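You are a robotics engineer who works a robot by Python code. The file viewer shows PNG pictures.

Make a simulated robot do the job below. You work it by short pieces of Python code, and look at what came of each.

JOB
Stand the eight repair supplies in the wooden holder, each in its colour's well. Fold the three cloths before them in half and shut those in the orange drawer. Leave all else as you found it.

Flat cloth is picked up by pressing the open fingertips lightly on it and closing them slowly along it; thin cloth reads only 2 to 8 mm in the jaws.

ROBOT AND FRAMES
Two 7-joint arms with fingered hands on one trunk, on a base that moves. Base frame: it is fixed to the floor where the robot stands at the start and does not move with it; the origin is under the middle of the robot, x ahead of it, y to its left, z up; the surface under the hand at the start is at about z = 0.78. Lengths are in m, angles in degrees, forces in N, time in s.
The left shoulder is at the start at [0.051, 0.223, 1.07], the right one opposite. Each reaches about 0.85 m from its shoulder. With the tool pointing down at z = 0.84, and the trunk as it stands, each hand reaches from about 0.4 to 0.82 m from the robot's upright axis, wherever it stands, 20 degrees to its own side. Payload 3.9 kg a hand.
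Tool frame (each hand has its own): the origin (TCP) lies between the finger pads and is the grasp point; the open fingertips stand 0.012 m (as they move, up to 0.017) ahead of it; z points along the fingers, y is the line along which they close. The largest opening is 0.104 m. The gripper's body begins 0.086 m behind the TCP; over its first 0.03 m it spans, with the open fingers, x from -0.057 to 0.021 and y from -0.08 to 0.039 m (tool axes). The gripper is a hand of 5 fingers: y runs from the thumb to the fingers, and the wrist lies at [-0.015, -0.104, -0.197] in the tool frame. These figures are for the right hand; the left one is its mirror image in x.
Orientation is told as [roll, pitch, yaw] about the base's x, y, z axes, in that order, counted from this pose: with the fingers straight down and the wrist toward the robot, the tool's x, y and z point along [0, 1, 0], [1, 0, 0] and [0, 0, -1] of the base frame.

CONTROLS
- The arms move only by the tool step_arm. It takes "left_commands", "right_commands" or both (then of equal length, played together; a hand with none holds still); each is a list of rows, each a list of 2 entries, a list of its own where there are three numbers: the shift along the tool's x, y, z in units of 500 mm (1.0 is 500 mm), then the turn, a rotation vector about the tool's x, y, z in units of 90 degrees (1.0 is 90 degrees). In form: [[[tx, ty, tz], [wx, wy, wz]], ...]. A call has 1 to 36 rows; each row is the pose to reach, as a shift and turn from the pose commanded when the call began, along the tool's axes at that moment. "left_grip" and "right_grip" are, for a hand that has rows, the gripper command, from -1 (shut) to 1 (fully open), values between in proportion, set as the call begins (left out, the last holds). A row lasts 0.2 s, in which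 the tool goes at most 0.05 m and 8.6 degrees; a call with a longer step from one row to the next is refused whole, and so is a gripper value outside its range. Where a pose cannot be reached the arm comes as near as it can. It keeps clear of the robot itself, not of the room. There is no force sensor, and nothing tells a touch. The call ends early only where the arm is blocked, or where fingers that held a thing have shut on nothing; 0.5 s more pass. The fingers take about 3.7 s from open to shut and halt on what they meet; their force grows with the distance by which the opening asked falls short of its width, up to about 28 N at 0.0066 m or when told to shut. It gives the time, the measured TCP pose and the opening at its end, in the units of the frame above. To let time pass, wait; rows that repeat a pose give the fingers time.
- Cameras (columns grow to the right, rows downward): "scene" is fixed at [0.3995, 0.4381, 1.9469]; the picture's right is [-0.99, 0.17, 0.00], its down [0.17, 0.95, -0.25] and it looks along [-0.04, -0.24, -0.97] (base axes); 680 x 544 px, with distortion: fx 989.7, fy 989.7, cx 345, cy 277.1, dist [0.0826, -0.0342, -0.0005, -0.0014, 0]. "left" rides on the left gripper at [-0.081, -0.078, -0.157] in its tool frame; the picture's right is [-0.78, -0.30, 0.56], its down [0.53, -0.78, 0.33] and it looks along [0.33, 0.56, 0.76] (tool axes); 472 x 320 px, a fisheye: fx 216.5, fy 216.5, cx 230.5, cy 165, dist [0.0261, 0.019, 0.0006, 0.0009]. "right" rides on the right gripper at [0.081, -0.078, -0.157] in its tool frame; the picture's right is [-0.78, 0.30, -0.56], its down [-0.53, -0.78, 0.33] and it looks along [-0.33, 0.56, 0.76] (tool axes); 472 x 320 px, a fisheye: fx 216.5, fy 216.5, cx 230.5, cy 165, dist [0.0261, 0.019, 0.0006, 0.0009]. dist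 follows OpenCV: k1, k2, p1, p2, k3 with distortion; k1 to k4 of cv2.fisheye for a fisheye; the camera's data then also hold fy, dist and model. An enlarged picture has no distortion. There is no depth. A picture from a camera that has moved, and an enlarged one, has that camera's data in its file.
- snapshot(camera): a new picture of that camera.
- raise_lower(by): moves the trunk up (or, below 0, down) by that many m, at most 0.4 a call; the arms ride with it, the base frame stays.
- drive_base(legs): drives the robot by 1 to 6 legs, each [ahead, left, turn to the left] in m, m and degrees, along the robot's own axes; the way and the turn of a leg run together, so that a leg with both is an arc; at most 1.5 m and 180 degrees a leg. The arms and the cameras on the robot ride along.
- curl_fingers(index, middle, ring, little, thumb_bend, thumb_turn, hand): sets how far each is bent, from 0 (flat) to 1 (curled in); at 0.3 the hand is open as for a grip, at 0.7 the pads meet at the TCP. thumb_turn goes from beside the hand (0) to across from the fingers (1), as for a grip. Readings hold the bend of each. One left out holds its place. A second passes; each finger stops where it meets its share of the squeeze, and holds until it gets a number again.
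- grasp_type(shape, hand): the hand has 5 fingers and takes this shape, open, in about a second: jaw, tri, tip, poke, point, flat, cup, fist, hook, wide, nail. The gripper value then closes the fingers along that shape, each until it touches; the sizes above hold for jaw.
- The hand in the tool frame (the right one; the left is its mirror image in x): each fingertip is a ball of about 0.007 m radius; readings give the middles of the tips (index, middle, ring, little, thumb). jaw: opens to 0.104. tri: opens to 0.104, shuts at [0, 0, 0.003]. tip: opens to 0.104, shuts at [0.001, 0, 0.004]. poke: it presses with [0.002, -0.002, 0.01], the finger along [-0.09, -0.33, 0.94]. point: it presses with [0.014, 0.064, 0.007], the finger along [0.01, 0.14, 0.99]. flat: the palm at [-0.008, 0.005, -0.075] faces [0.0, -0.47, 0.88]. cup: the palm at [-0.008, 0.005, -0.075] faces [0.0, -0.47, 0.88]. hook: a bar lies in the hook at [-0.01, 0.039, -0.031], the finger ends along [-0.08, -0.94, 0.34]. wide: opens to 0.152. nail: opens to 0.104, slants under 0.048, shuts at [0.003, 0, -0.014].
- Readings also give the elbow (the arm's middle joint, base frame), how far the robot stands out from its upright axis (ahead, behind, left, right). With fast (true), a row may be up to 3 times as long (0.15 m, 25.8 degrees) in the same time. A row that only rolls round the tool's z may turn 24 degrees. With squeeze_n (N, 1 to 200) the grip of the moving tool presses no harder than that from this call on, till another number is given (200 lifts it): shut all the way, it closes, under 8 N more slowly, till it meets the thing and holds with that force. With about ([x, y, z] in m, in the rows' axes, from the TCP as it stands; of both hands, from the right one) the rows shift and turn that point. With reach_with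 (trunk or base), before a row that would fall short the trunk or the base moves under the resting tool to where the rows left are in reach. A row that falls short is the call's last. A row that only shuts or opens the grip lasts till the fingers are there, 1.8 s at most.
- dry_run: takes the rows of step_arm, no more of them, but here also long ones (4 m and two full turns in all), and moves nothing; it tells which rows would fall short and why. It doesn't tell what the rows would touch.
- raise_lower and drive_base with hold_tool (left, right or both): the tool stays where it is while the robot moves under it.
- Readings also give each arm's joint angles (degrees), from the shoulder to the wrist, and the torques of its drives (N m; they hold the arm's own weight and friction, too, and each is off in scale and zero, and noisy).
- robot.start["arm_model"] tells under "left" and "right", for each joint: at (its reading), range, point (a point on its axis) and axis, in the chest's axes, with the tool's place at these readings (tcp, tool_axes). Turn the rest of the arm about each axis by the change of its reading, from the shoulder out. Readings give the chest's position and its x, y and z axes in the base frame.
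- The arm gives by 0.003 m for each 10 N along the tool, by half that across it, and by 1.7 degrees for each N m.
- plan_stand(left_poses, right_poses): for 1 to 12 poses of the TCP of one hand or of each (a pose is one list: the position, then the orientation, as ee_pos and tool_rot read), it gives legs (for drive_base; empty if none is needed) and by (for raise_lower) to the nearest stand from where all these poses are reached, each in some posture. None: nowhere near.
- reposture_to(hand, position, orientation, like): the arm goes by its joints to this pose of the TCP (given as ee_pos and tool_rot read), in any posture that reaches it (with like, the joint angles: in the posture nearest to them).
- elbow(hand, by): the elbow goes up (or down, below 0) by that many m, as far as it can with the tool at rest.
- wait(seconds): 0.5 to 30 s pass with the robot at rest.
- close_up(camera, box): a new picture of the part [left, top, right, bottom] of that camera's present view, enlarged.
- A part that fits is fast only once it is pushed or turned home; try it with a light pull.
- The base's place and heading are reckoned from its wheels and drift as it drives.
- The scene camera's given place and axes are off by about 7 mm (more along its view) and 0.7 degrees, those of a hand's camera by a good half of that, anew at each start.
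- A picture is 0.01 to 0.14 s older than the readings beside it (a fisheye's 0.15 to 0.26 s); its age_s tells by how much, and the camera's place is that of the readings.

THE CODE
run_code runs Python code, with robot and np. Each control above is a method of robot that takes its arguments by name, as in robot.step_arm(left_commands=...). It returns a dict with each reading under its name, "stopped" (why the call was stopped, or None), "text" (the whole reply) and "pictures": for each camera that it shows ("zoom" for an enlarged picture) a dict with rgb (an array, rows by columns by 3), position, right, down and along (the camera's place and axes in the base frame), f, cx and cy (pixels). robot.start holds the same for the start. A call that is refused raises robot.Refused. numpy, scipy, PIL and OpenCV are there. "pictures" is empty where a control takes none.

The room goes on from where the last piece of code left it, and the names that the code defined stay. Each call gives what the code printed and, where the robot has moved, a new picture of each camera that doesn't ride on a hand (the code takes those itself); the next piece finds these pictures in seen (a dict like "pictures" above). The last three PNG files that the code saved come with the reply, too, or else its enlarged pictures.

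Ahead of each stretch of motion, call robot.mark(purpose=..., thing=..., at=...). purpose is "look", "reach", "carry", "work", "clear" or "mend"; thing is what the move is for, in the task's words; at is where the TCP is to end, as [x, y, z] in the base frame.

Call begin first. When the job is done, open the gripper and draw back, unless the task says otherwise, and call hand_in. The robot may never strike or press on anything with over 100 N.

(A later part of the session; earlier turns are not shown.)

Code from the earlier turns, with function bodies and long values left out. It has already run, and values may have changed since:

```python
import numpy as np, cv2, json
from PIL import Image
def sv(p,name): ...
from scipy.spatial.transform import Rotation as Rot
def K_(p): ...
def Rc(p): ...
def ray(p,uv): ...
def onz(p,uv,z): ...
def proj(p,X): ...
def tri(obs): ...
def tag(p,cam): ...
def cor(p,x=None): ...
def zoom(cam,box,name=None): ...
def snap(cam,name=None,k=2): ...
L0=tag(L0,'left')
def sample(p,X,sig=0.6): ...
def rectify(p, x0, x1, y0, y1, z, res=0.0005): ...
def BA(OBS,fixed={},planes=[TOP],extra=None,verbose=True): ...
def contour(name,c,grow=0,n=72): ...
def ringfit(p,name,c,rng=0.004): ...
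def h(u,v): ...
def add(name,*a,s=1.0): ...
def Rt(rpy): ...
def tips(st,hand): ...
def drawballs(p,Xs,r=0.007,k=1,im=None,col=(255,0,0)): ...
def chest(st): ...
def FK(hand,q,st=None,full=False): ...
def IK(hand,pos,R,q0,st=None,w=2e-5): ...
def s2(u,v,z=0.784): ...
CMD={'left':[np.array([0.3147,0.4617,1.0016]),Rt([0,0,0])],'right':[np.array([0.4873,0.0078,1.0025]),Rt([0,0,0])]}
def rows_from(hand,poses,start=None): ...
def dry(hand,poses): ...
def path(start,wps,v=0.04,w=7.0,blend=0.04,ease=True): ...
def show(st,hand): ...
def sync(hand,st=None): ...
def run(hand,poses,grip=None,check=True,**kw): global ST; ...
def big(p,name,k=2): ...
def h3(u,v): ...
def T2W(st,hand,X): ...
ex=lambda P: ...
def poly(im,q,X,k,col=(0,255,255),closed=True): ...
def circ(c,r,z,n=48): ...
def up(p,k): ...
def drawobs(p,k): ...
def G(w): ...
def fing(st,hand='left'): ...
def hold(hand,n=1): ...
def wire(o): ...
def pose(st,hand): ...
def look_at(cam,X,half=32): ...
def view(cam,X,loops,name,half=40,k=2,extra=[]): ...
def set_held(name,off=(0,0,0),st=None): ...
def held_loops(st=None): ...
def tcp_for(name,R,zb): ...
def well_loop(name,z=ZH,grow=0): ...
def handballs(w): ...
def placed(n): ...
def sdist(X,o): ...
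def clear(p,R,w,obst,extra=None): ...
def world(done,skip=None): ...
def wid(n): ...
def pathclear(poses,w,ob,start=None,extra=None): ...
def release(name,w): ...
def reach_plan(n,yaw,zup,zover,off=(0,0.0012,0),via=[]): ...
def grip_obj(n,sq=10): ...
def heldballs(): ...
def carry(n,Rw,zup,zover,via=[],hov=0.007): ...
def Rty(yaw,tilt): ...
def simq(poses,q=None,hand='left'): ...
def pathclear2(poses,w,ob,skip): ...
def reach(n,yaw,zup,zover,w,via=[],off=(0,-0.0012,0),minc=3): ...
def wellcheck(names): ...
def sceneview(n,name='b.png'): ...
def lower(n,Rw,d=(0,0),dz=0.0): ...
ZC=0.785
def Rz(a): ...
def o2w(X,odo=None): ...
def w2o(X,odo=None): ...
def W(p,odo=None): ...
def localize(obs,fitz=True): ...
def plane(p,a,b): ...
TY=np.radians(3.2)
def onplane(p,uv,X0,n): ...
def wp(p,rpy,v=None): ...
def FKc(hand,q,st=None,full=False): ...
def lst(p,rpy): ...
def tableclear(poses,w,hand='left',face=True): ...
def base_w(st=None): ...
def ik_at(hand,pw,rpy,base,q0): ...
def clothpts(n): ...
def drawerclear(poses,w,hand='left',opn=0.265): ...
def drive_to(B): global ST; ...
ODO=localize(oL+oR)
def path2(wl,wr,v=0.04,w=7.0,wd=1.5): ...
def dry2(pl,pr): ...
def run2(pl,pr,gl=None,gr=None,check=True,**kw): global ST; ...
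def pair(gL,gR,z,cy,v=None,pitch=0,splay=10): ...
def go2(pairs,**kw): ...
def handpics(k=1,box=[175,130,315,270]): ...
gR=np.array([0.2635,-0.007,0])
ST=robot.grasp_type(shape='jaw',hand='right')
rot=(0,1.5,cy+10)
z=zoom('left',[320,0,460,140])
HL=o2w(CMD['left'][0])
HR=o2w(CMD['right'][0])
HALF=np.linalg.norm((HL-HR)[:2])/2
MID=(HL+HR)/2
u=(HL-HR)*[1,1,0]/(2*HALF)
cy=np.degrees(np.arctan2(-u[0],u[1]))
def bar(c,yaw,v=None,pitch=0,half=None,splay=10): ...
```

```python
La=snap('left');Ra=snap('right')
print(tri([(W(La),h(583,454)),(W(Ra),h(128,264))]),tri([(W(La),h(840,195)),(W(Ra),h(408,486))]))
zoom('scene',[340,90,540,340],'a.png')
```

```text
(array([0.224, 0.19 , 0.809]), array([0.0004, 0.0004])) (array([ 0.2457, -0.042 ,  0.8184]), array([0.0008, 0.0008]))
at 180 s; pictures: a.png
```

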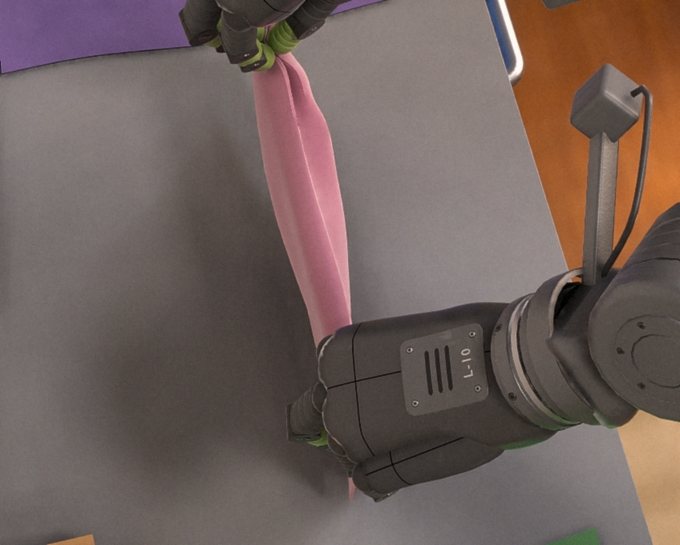

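```python
robot.mark(purpose='work',thing='pink cloth',at=w2o([0.11,HL[1],0.80]).tolist())
y0=MID[1]
go2([bar((0.222,y0-0.001,0.89),3.5,0.016),bar((0.155,y0-0.005,0.825),3.3,0.018),bar((0.112,y0-0.008,0.80),3.2,0.014)])
zsb=zoom('scene',[340,80,600,360],'a.png')
snap('left','b.png');snap('right','c.png')
```

```text
t=183.0 left world [0.1063 0.1876 0.7993] err mm [ 0.   0.  -0.7] rot [0.1, 0.0, -6.1] w 0.0 tq [14.97, -1.66, 7.35, 2.52, -0.61, 0.27, -0.06]
t=183.0 right world [ 0.1174 -0.0152  0.8006] err mm [-0.3  0.   0.6] rot [0.0, -0.1, 13.8] w 0.0023 tq [13.73, 3.0, 7.64, 1.04, -0.43, 0.36, -0.04]
at 183 s; pictures: scene, a.png, b.png, c.png
```

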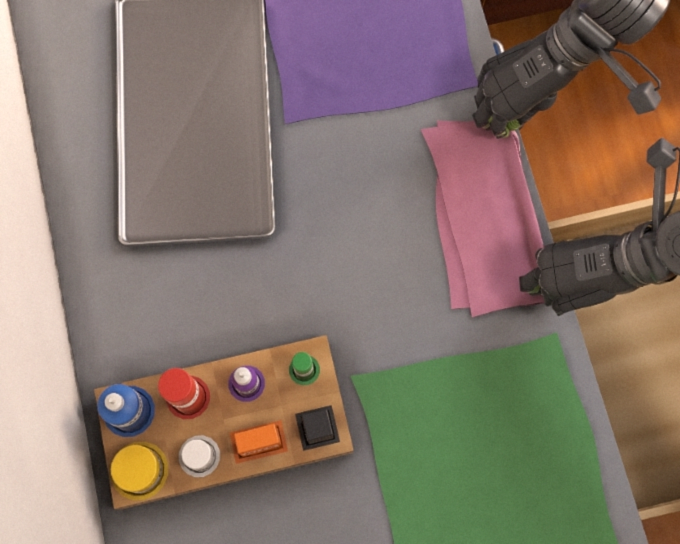

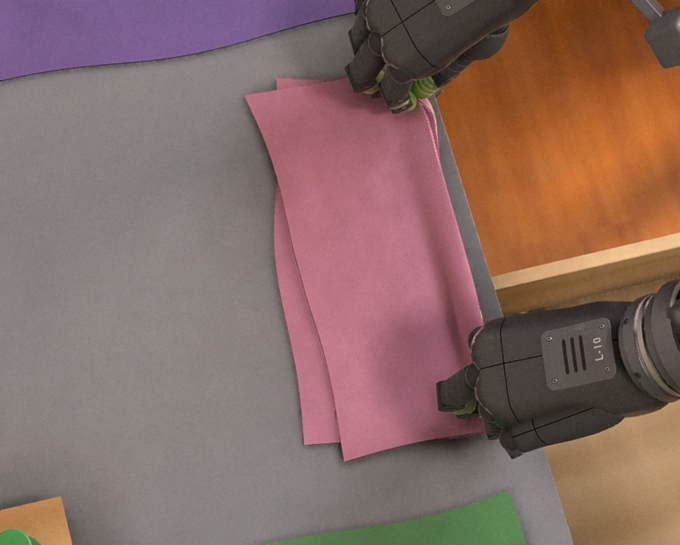

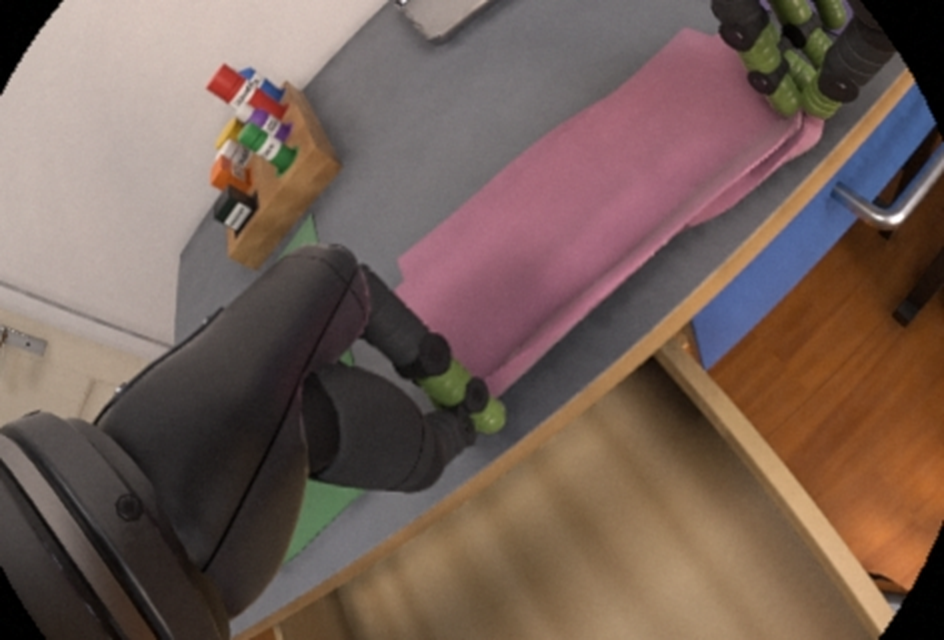

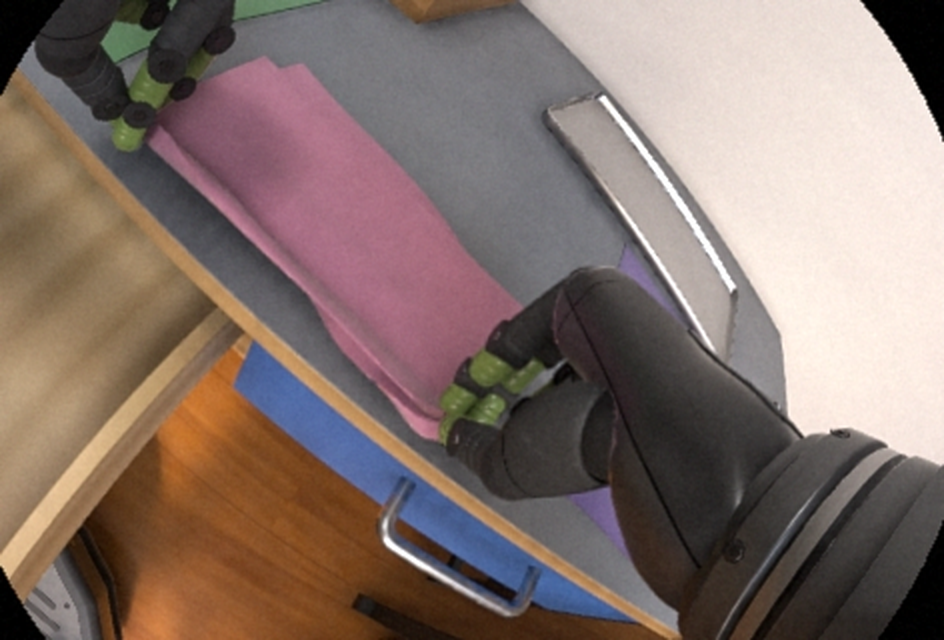

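```python
def dy(x): return 0.287+(x-0.07)*np.tan(TY)
carry_=[bar((0.07,y0,0.85),3.2,0.02),bar((0.035,y0+0.04,0.893),3.2,0.025),bar((0.028,dy(0.028)-0.03,0.89),3.2,0.03),bar((0.026,dy(0.026),0.82),3.2,0.02)]
lay_=[bar((0.02,dy(0.02),0.795),3.2,0.015),bar((-0.003,dy(0),0.763),3.2,0.016),bar((-0.055,dy(-0.055),0.708),3.2,0.017),bar((-0.086,dy(-0.086),0.684),3.2,0.012)]
pl,pr=path2([a for a,b in carry_+lay_],[b for a,b in carry_+lay_]); print(len(pl),dry2(pl,pr))
print(drawerclear(pl[4:],0.005),drawerclear(pr[4:],0.005,'right'),drawerclear(pl[-1:],0.03))
robot.mark(purpose='carry',thing='pink cloth',at=lay_[-1][0][0].tolist())
go2(carry_)
La=snap('left','b.png');Ra=snap('right','c.png')
```

```text
28 every row is in reach
left fingertips at the last pose, as now bent (base frame): [[-0.103, 0.378, 0.683], [-0.083, 0.392, 0.682], [-0.097, 0.41, 0.749], [-0.098, 0.422, 0.755], [-0.097, 0.388, 0.684]]
right fingertips at the last pose, as now bent (base frame): [[-0.074, 0.188, 0.681], [-0.073, 0.174, 0.682], [-0.074, 0.156, 0.685], [-0.068, 0.142, 0.697], [-0.087, 0.181, 0.684]]
{'front': 16, 'lw': 23, 'rw': 139, 'floor': 3, 'table': 34, 'bar': 85} {'front': 16, 'lw': 208, 'rw': 26, 'floor': 3, 'table': 34, 'bar': 83} {'front': 14, 'lw': 23, 'rw': 211, 'floor': 3, 'table': 119, 'bar': 82}
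t=187.4 left world [0.0205 0.3856 0.8192] err mm [ 0.2 -0.3 -0.8] rot [0.0, 0.0, -6.1] w 0.0 tq [10.0, 3.3, 6.51, 1.61, -0.79, 0.19, 0.02]
t=187.4 right world [0.0322 0.1832 0.8197] err mm [ 0.5  0.1 -0.3] rot [-0.1, -0.1, 13.8] w 0.0023 tq [14.1, -0.06, 7.23, 1.56, -0.79, 0.1, 0.02]
at 188 s; pictures: scene, b.png, c.png
```

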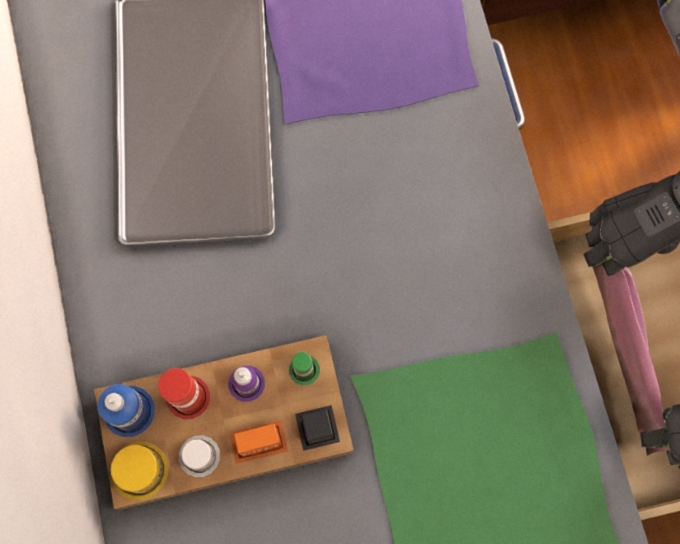

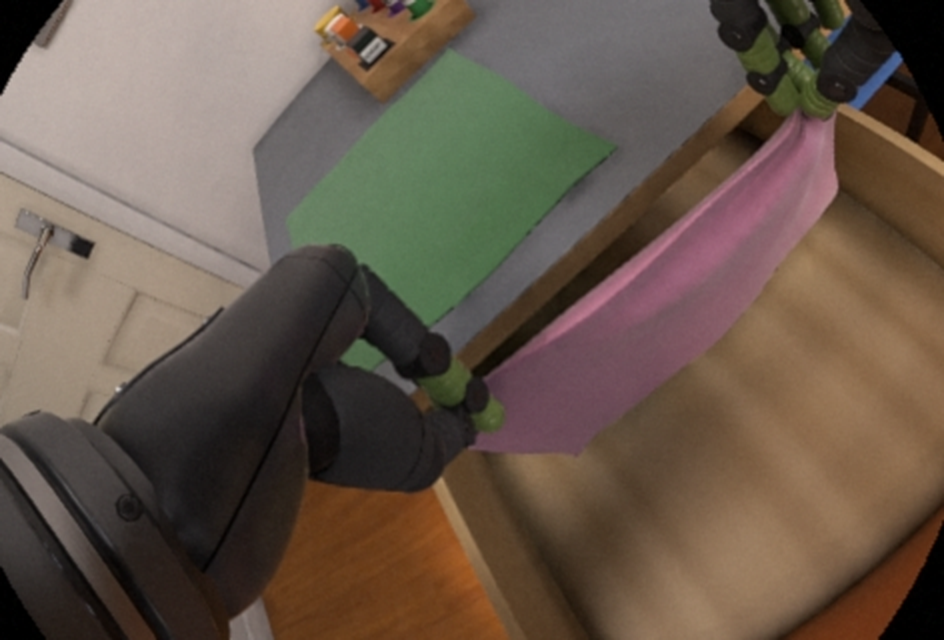

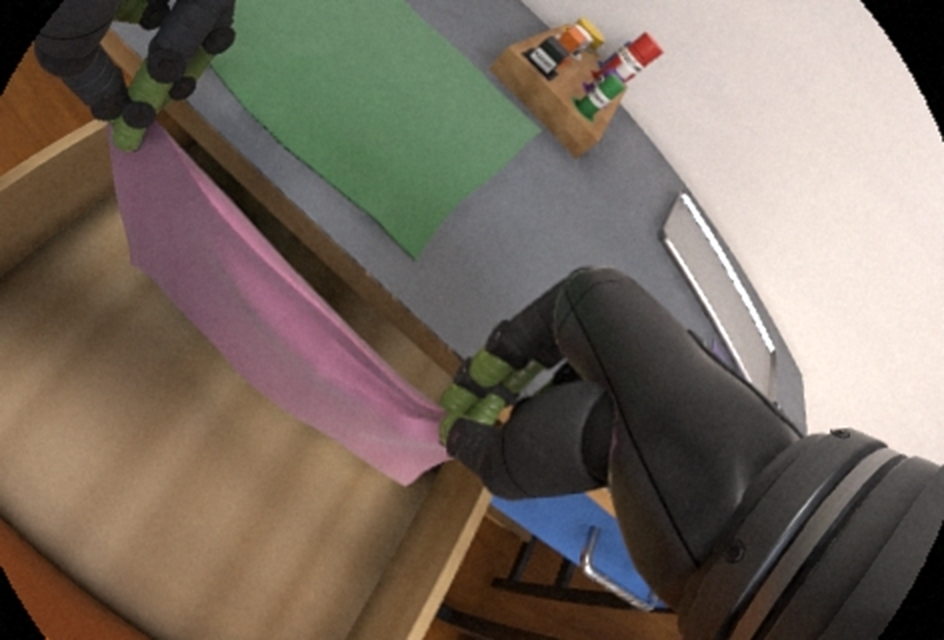

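```python
nL,dL=plane(W(La),h(830,625),h(935,522)); 
print('front junction',onz(W(La),h(830,625),0.667),onz(W(Ra),h(60,585),0.667))
print('left wall junction',onz(W(La),h(560,590),0.667),onz(W(Ra),h(40,250),0.667),'right',onz(W(La),h(900,235),0.667),onz(W(Ra),h(395,555),0.667))
print('green',onz(W(La),h(288,217),ZC),onz(W(La),h(452,50),ZC),onz(W(La),h(617,147),ZC),onz(W(L0,np.zeros(4)),h(552,433),ZC),onz(W(L0,np.zeros(4)),h(783,278),ZC))
go2(lay_)
La=snap('left','b.png');Ra=snap('right','c.png')
```

```text
front junction [-0.1716  0.3097  0.667 ] [-0.1669  0.2756  0.667 ]
left wall junction [-0.0616  0.4541  0.667 ] [-0.0306  0.4529  0.667 ] right [-0.0093  0.1073  0.667 ] [-0.0062  0.1057  0.667 ]
green [0.353  0.4994 0.785 ] [0.3553 0.2566 0.785 ] [0.1128 0.2485 0.785 ] [0.3558 0.5009 0.785 ] [0.3632 0.2529 0.785 ]
t=191.6 left world [-0.0919  0.3792  0.6834] err mm [-0.2 -0.5 -0.6] rot [0.0, 0.0, -6.1] w 0.0 tq [6.8, 5.38, 4.59, 4.76, -0.73, 0.11, -0.01]
t=191.6 right world [-0.0795  0.1773  0.6836] err mm [ 0.8  0.4 -0.4] rot [-0.1, -0.1, 13.7] w 0.0021 tq [10.06, -0.48, 5.08, 3.47, -0.87, 0.0, 0.01]
at 192 s; pictures: scene, b.png, c.png
```

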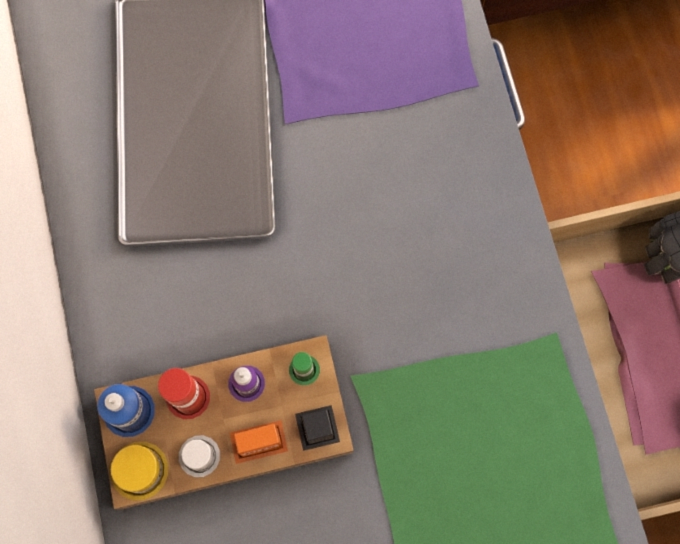

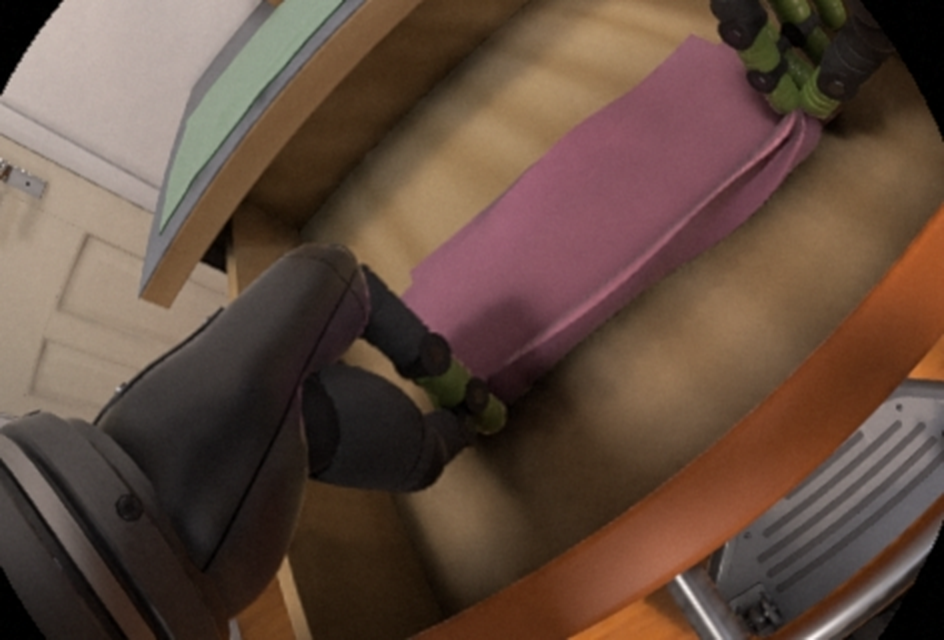

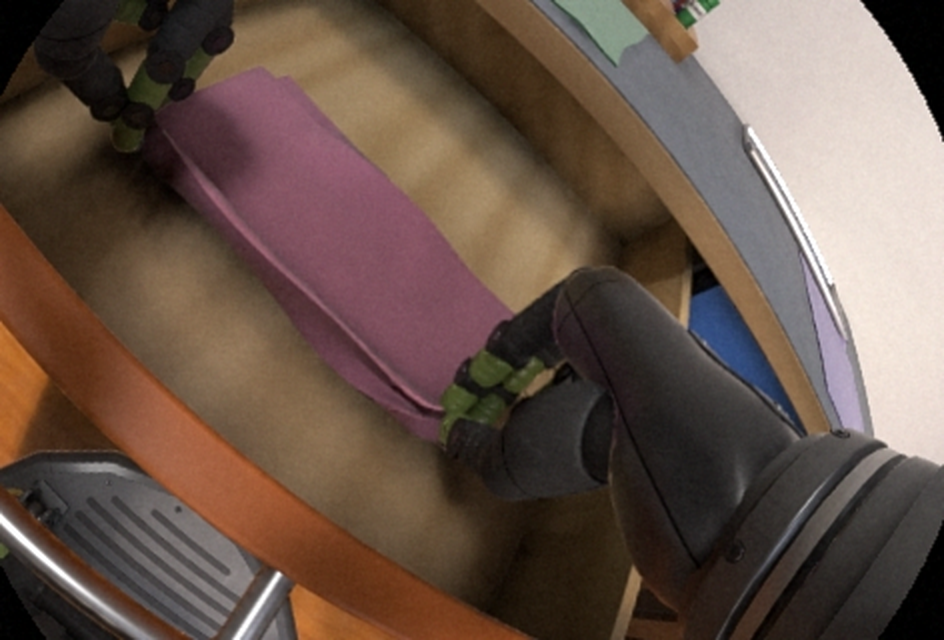

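```python
zs=zoom('scene',[520,230,680,480]); big(zs,'a.png',2)
zl=zoom('left',[230,20,430,220]); big(zl,'b.png',2)
Sa=snap('scene')
print(tri([(W(La),h(693,36)),(W(Sa),(593,272))]),tri([(W(Ra),h(262,68)),(W(Sa),(645,453))]))
```

```text
(array([0.0178, 0.1552, 0.664 ]), array([0.0003, 0.0003])) (array([0.0096, 0.3993, 0.6615]), array([0.0016, 0.0016]))
at 192 s; pictures: a.png, b.png
```

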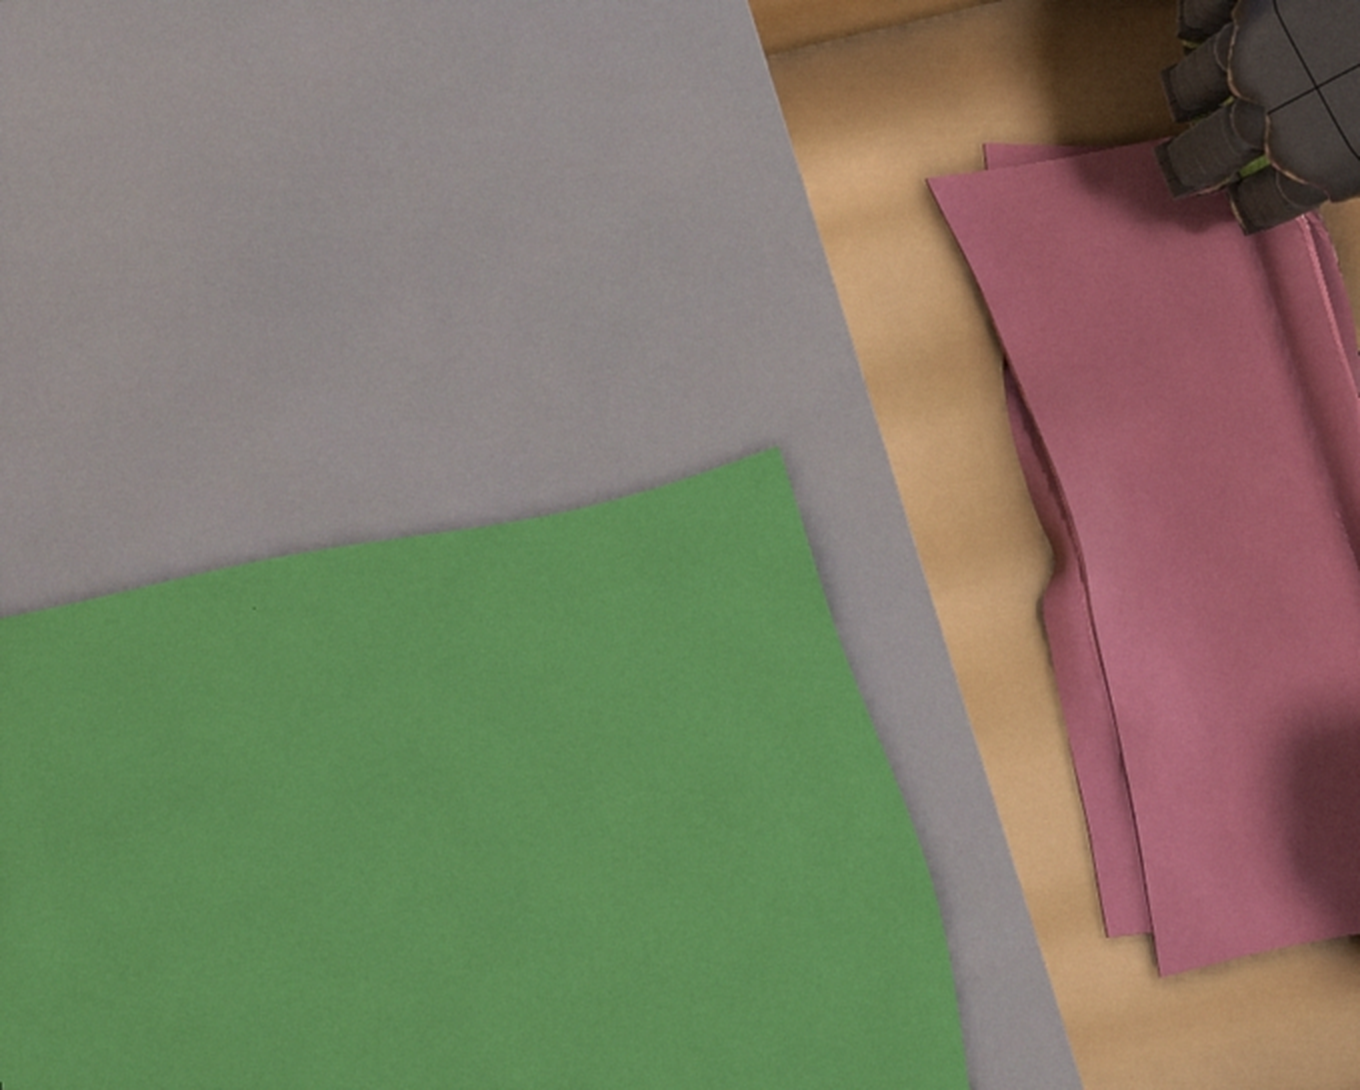

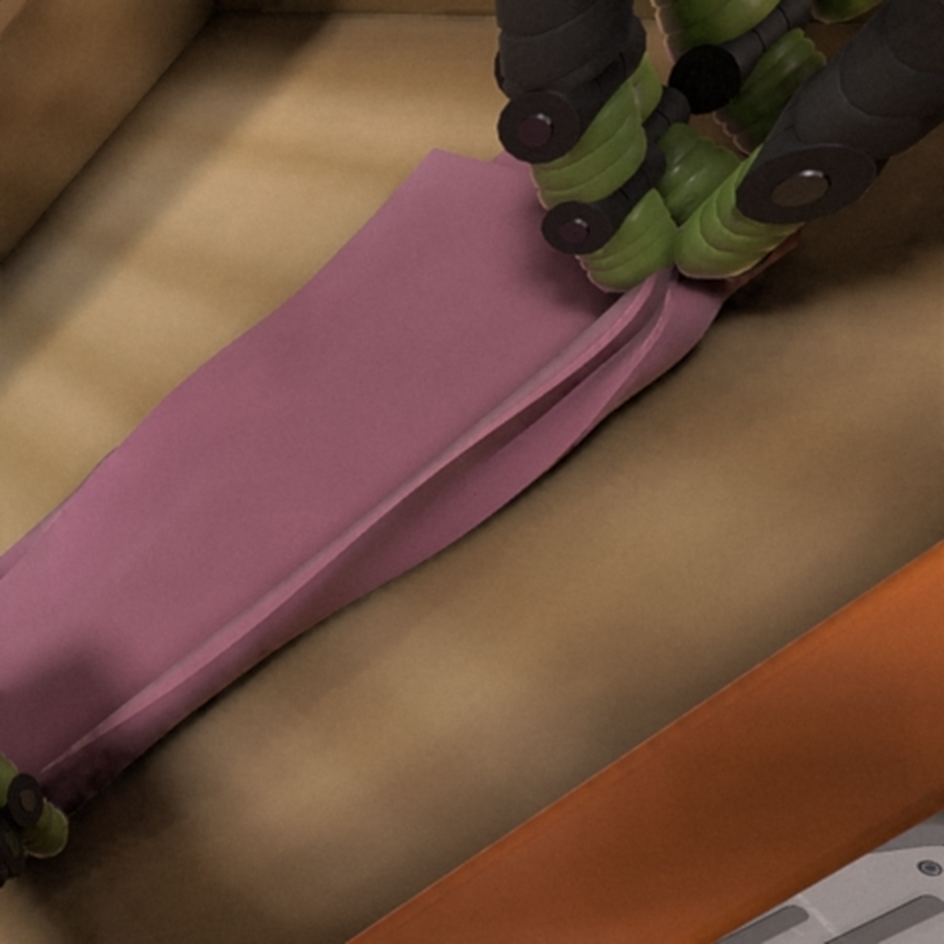

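```python
for uv in((640,503),(860,305)): print(onz(W(La),h(*uv),0.752))
print(onz(W(Ra),h(200,420),0.752), 'bar',onz(W(Ra),h(60,570),0.70),onz(W(La),h(880,590),0.70))
nxt=[bar((-0.104,dy(-0.104),0.678),3.2,0.008)]
pl,pr=path2([a for a,b in nxt],[b for a,b in nxt]); print(dry2(pl,pr).split('\n')[0])
for o in(0.265,0.275): print(drawerclear(pl[-1:],0.025,opn=o),drawerclear(pr[-1:],0.025,'right',opn=o))
```

```text
[-0.1656  0.326   0.752 ]
[-0.1623  0.2701  0.752 ]
[-0.1636  0.2531  0.752 ] bar [-0.2198  0.2589  0.7   ] [-0.222  0.291  0.7  ]
every row is in reach
{'front': -4, 'lw': 23, 'rw': 209, 'floor': -3, 'table': 139, 'bar': 66} {'front': -4, 'lw': 206, 'rw': 26, 'floor': -3, 'table': 139, 'bar': 64}
{'front': 6, 'lw': 23, 'rw': 209, 'floor': -3, 'table': 139, 'bar': 74} {'front': 6, 'lw': 206, 'rw': 26, 'floor': -3, 'table': 139, 'bar': 73}
at 192 s; pictures: scene
```

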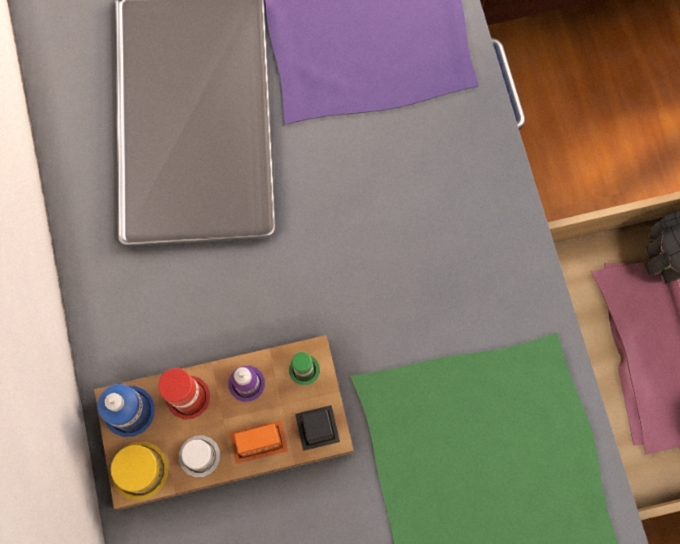

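```python
OPN=0.273
go2([bar((-0.102,dy(-0.102),0.678),3.2,0.007,pitch=4)])
robot.mark(purpose='clear',thing='pink cloth',at=(CMD['left'][0]+[0.03,0,0.1]).tolist())
run2(hold('left',1),hold('right',1),gl=G(0.024),gr=G(0.024))
zl=zoom('left',[230,20,430,220]); big(zl,'b.png',2)
zl=zoom('right',[30,20,230,220]); big(zl,'c.png',2)
```

```text
t=192.8 left world [-0.1078  0.378   0.6771] err mm [-0.1 -0.8 -0.9] rot [-0.7, 3.9, -6.5] w 0.0 tq [6.8, 5.32, 4.58, 4.57, -0.6, 0.04, 0.02]
t=192.8 right world [-0.0961  0.1765  0.6783] err mm [0.2 0.5 0.3] rot [0.7, 3.9, 13.8] w 0.0021 tq [10.18, 0.54, 5.18, 3.44, -0.69, -0.01, 0.0]
t=194.1 left world [-0.1076  0.3778  0.6773] err mm [ 0.1 -1.  -0.7] rot [-0.7, 3.9, -6.5] w 0.0238 tq [6.37, 6.17, 4.39, 4.55, -0.73, 0.11, 0.0]
t=194.1 right world [-0.0959  0.1763  0.6782] err mm [0.4 0.3 0.2] rot [0.7, 3.9, 13.8] w 0.0239 tq [10.07, -0.35, 5.19, 3.82, -0.79, 0.04, 0.03]
at 194 s; pictures: scene, b.png, c.png
```

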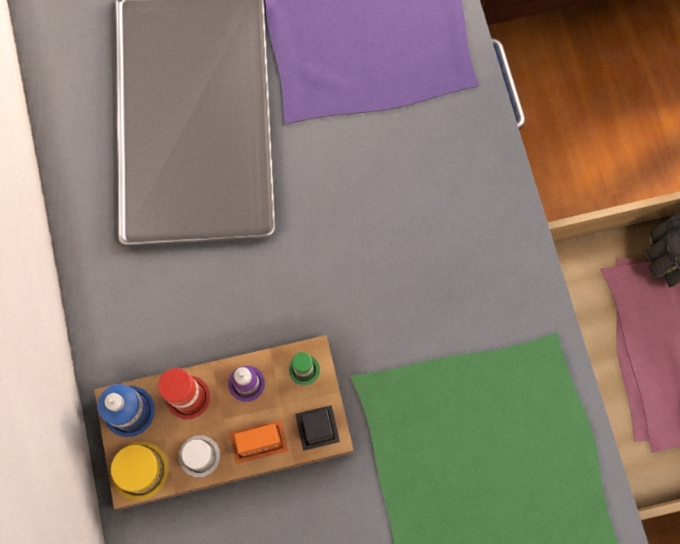

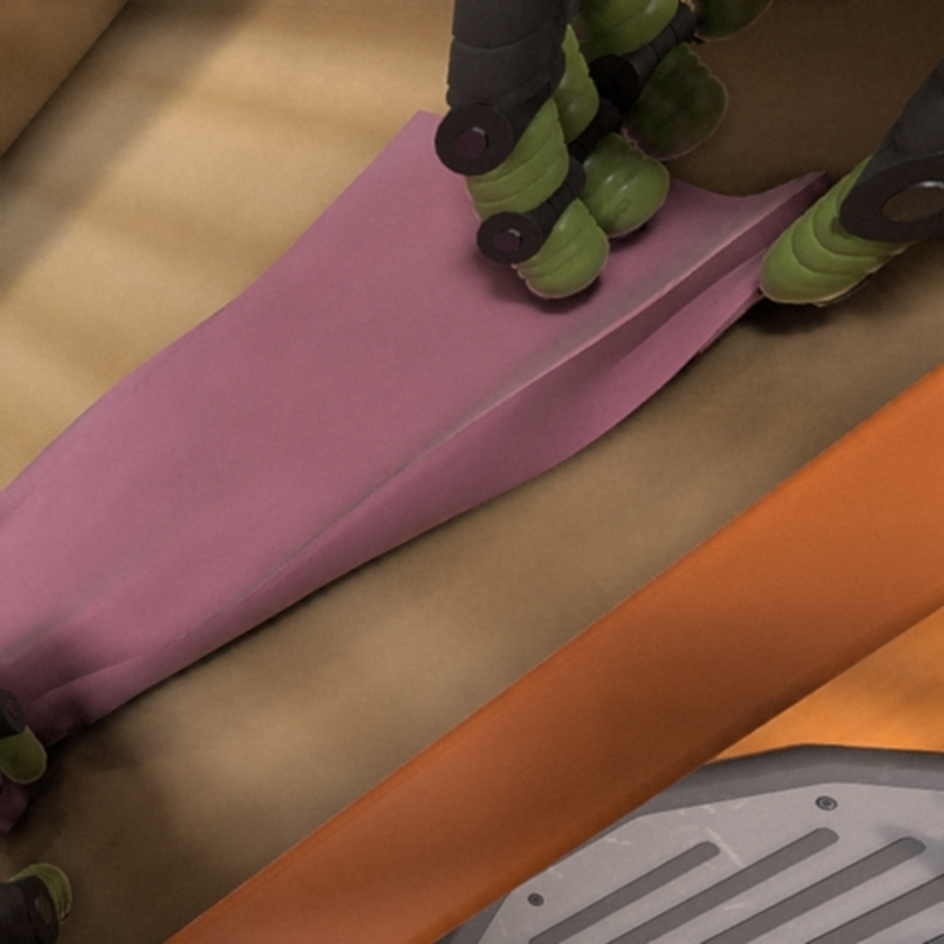

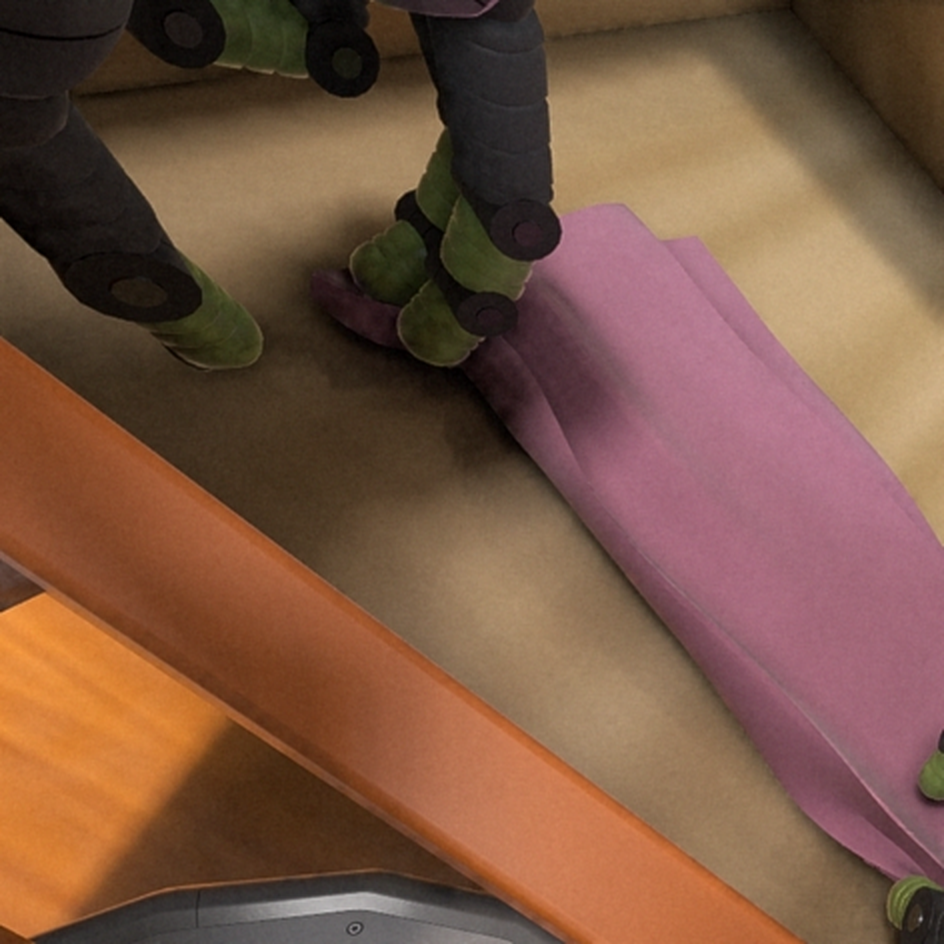

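```python
up_=[bar((-0.101,dy(-0.1),0.715),3.2,0.015,pitch=4),bar((-0.03,0.30,0.80),3.2,0.04,pitch=2),bar((0.03,0.33,0.88),2.5,0.04)]
pl,pr=path2([a for a,b in up_],[b for a,b in up_]); print(len(pl),drawerclear(pl,0.024,opn=OPN),drawerclear(pr,0.024,'right',opn=OPN))
robot.mark(purpose='reach',thing='green cloth',at=w2o([0.232,0.478,0.79]).tolist())
go2(up_)
La=snap('left','b.png');Ra=snap('right','c.png')
zs=zoom('scene',[520,230,680,480],'a.png')
```

```text
10 {'front': 12, 'lw': 23, 'rw': 213, 'floor': 1, 'table': 71, 'bar': 79} {'front': 12, 'lw': 210, 'rw': 26, 'floor': 1, 'table': 71, 'bar': 78}
t=196.6 left world [0.0249 0.4314 0.8797] err mm [-0.6 -0.  -0.3] rot [-0.1, 0.1, -7.0] w 0.0239 tq [10.22, 3.16, 7.04, 1.0, -0.63, 0.34, 0.05]
t=196.6 right world [0.0349 0.2292 0.8798] err mm [ 0.5  0.7 -0.2] rot [-0.2, 0.4, 12.9] w 0.0239 tq [14.66, -0.86, 6.82, 1.37, -0.85, 0.25, 0.07]
at 197 s; pictures: scene, b.png, c.png, a.png
```

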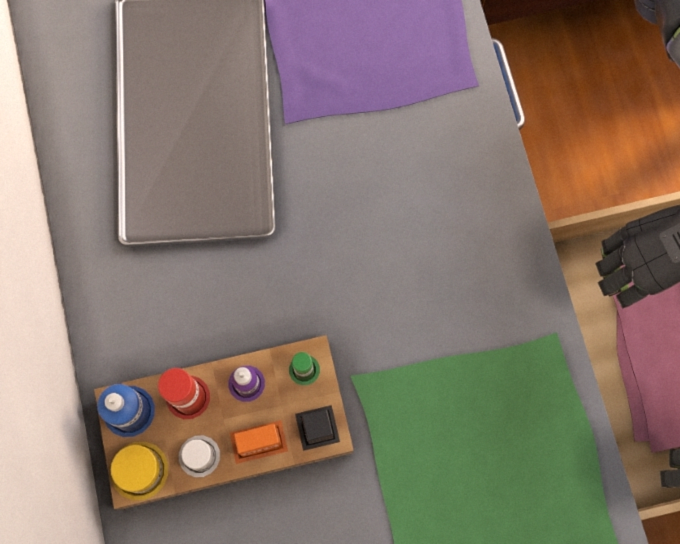

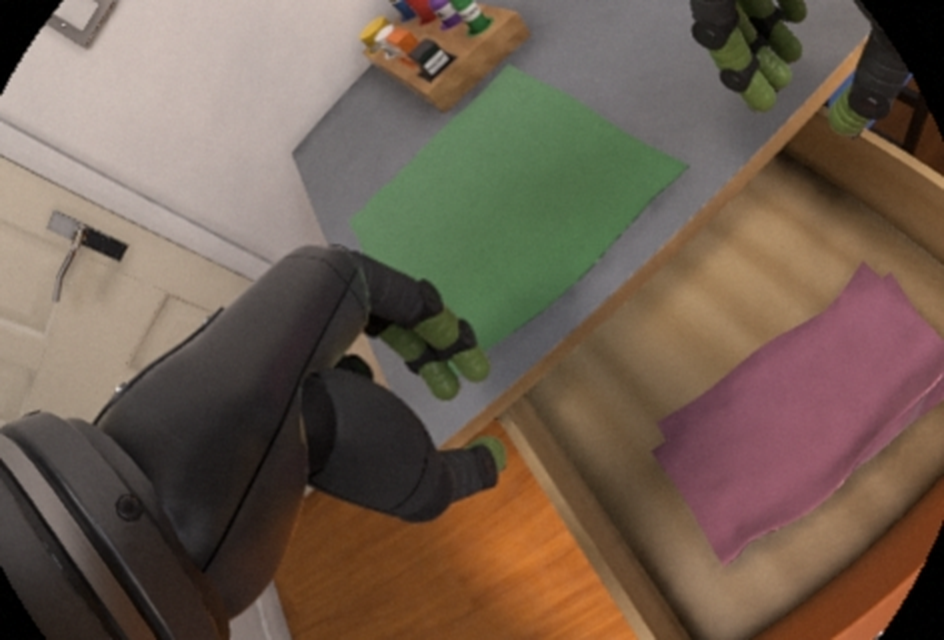

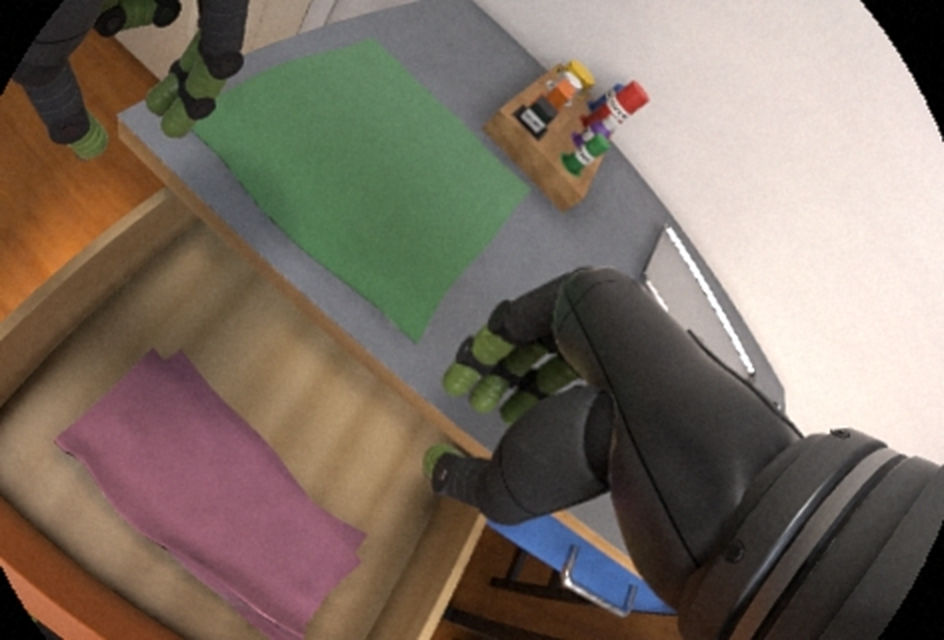

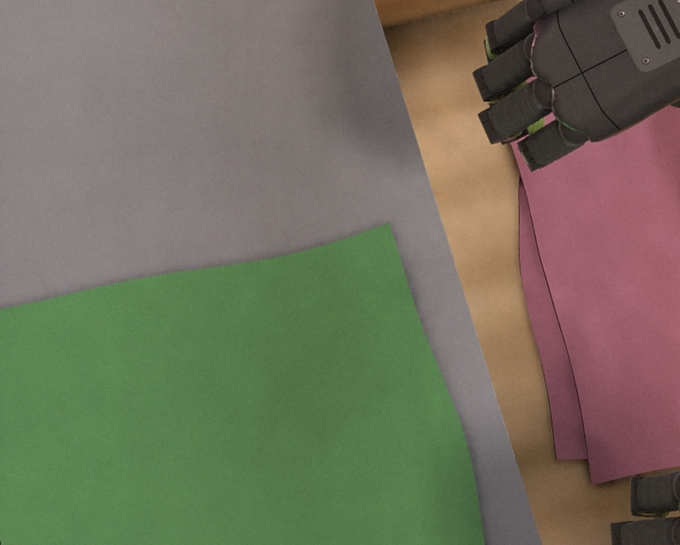

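```python
zl=zoom('left',[300,110,472,300]); zr_=zoom('right',[10,160,200,320])
ims=[rectify(W(p),-0.17,0.09,0.09,0.48,0.663,res=0.0005) for p in(zl,zr_)]
Image.fromarray(np.vstack(ims)).save('a.png')
Image.fromarray(np.vstack([rectify(W(p),0.07,0.40,0.20,0.58,0.783,res=0.0005) for p in(La,Ra)])).save('b.png')
zl2_=zoom('left',[160,20,350,210]); zr2_=zoom('right',[80,10,280,190])
Image.fromarray(np.hstack([rectify(W(p),0.07,0.40,0.20,0.58,0.783,res=0.0005) for p in(zl2_,zr2_)])).save('b.png')
```

```text
at 197 s; pictures: a.png, b.png
```

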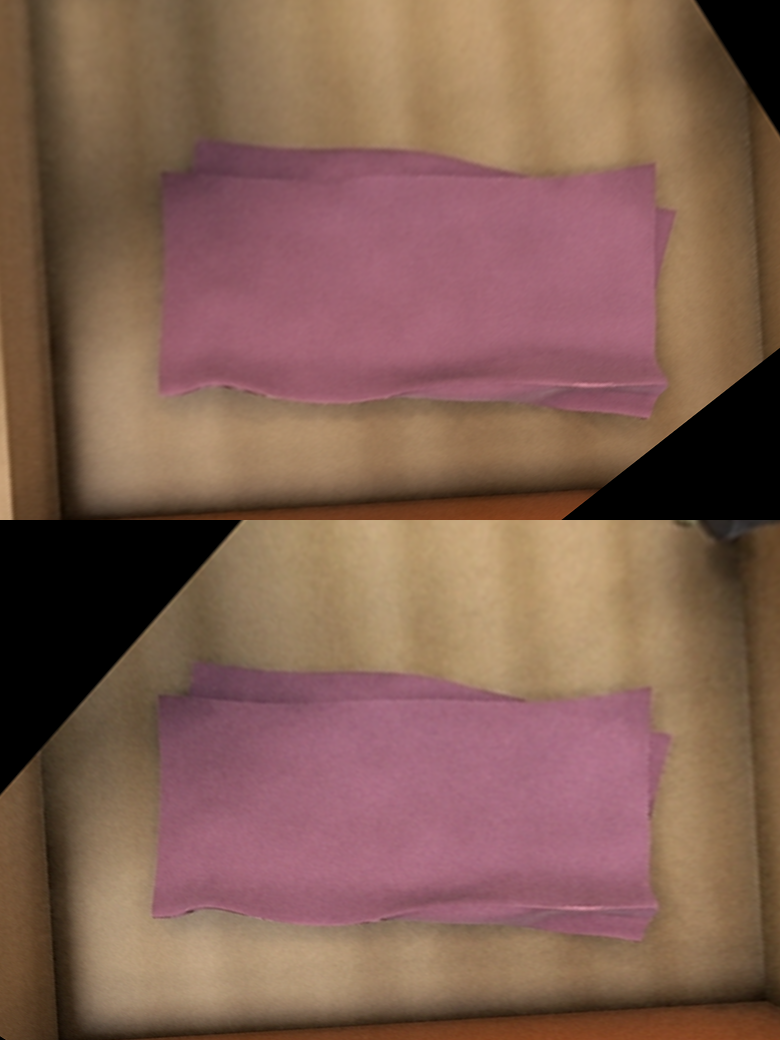

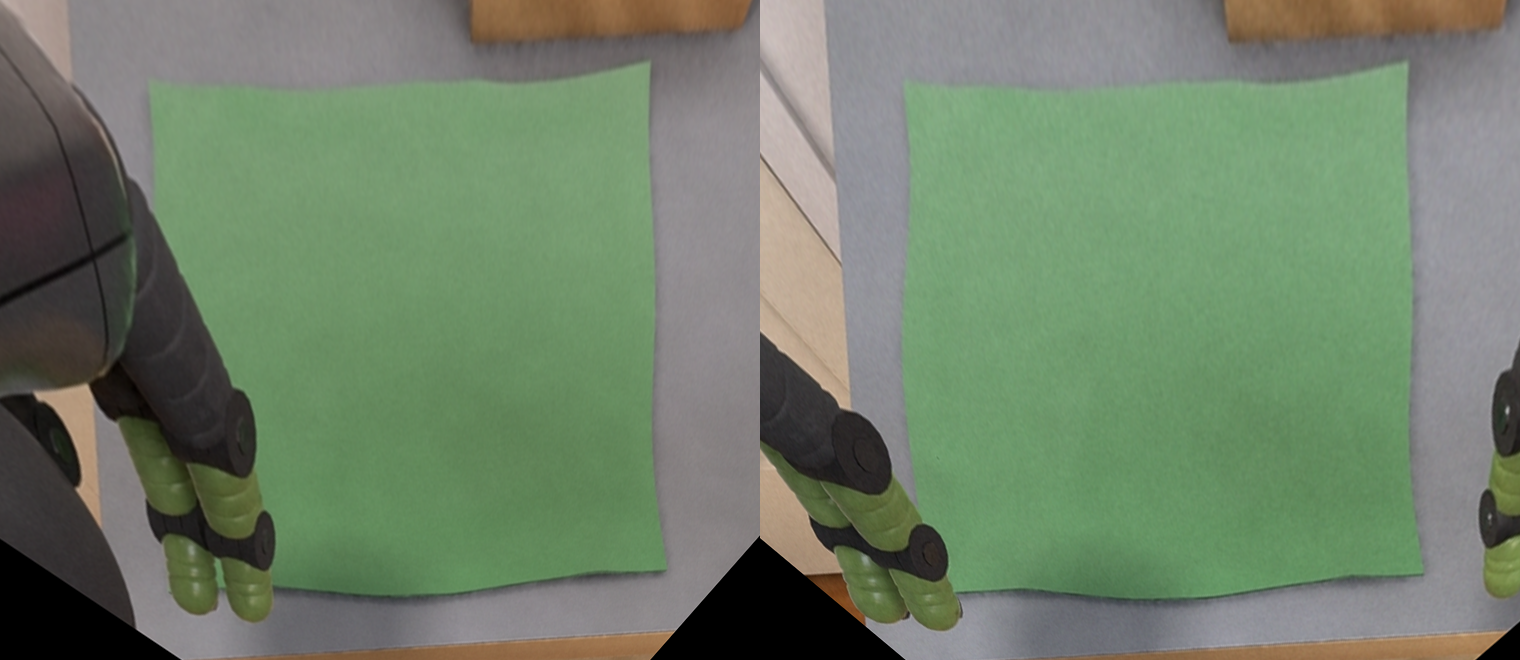

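```python
ST=robot.grasp_type(shape='jaw',hand='left')
mL=np.array([0.231,0.507,0]); mR=np.array([0.240,0.252,0]); u=(mL-mR)/np.linalg.norm(mL-mR); cy=np.degrees(np.arctan2(-u[0],u[1]))
MID=(mL+mR)/2+[-0.0025,0,0]; HALF=0.1035; print(MID,cy)
ap=[bar((MID[0]-0.02,MID[1]-0.003,0.85),cy,0.03,pitch=1),bar((MID[0],MID[1],0.807),cy,0.018,pitch=1.2),bar((MID[0],MID[1],0.789),cy,0.005,pitch=1.2)]
robot.mark(purpose='reach',thing='green cloth',at=ap[-1][0][0].tolist())
go2(ap,gl=G(0.048),gr=G(0.048)); fing(ST);fing(ST,'right')
def cross(name='a.png'):
    a=zoom('right',[21,10,141,130]); b=zoom('left',[330,10,450,130])
    Image.fromarray(np.hstack([a['rgb'],b['rgb']])).resize((1416,708),Image.LANCZOS).save(name); return a,b
cross()
Lg0=snap('left','b.png');Rg0=snap('right','c.png'); Sg0=snap('scene')
```

```text
[0.233  0.3795 0.    ] 2.0213649403560114
t=201.4 left world [0.2302 0.483  0.7923] err mm [0.9 0.1 3.3] rot [-0.2, 0.6, -7.6] w 0.0479 tq [12.38, 2.01, 5.28, 1.6, -0.06, 0.22, -0.08]
t=201.4 right world [0.2383 0.2766 0.7917] err mm [1.6 0.6 2.7] rot [0.0, 0.8, 12.5] w 0.0473 tq [16.2, -2.5, 3.72, 1.34, -0.01, 0.09, 0.02]
  bend [0.52, 0.52, 0.51, 0.51, 0.51, 1.0] w 0.0479 tips [[-0.0058, 0.0306, 0.004], [0.0107, 0.0299, 0.0029], [0.0277, 0.0314, 0.0012], [0.0431, 0.0339, -0.012], [0.0001, -0.0318, 0.0029]]
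  bend [0.52, 0.52, 0.52, 0.51, 0.52, 1.0] w 0.0473 tips [[0.006, 0.0304, 0.0039], [-0.0112, 0.0317, 0.0035], [-0.0279, 0.0321, -0.0001], [-0.0422, 0.0338, -0.012], [0.0001, -0.0318, 0.0027]]
at 201 s; pictures: scene, a.png, b.png, c.png
```

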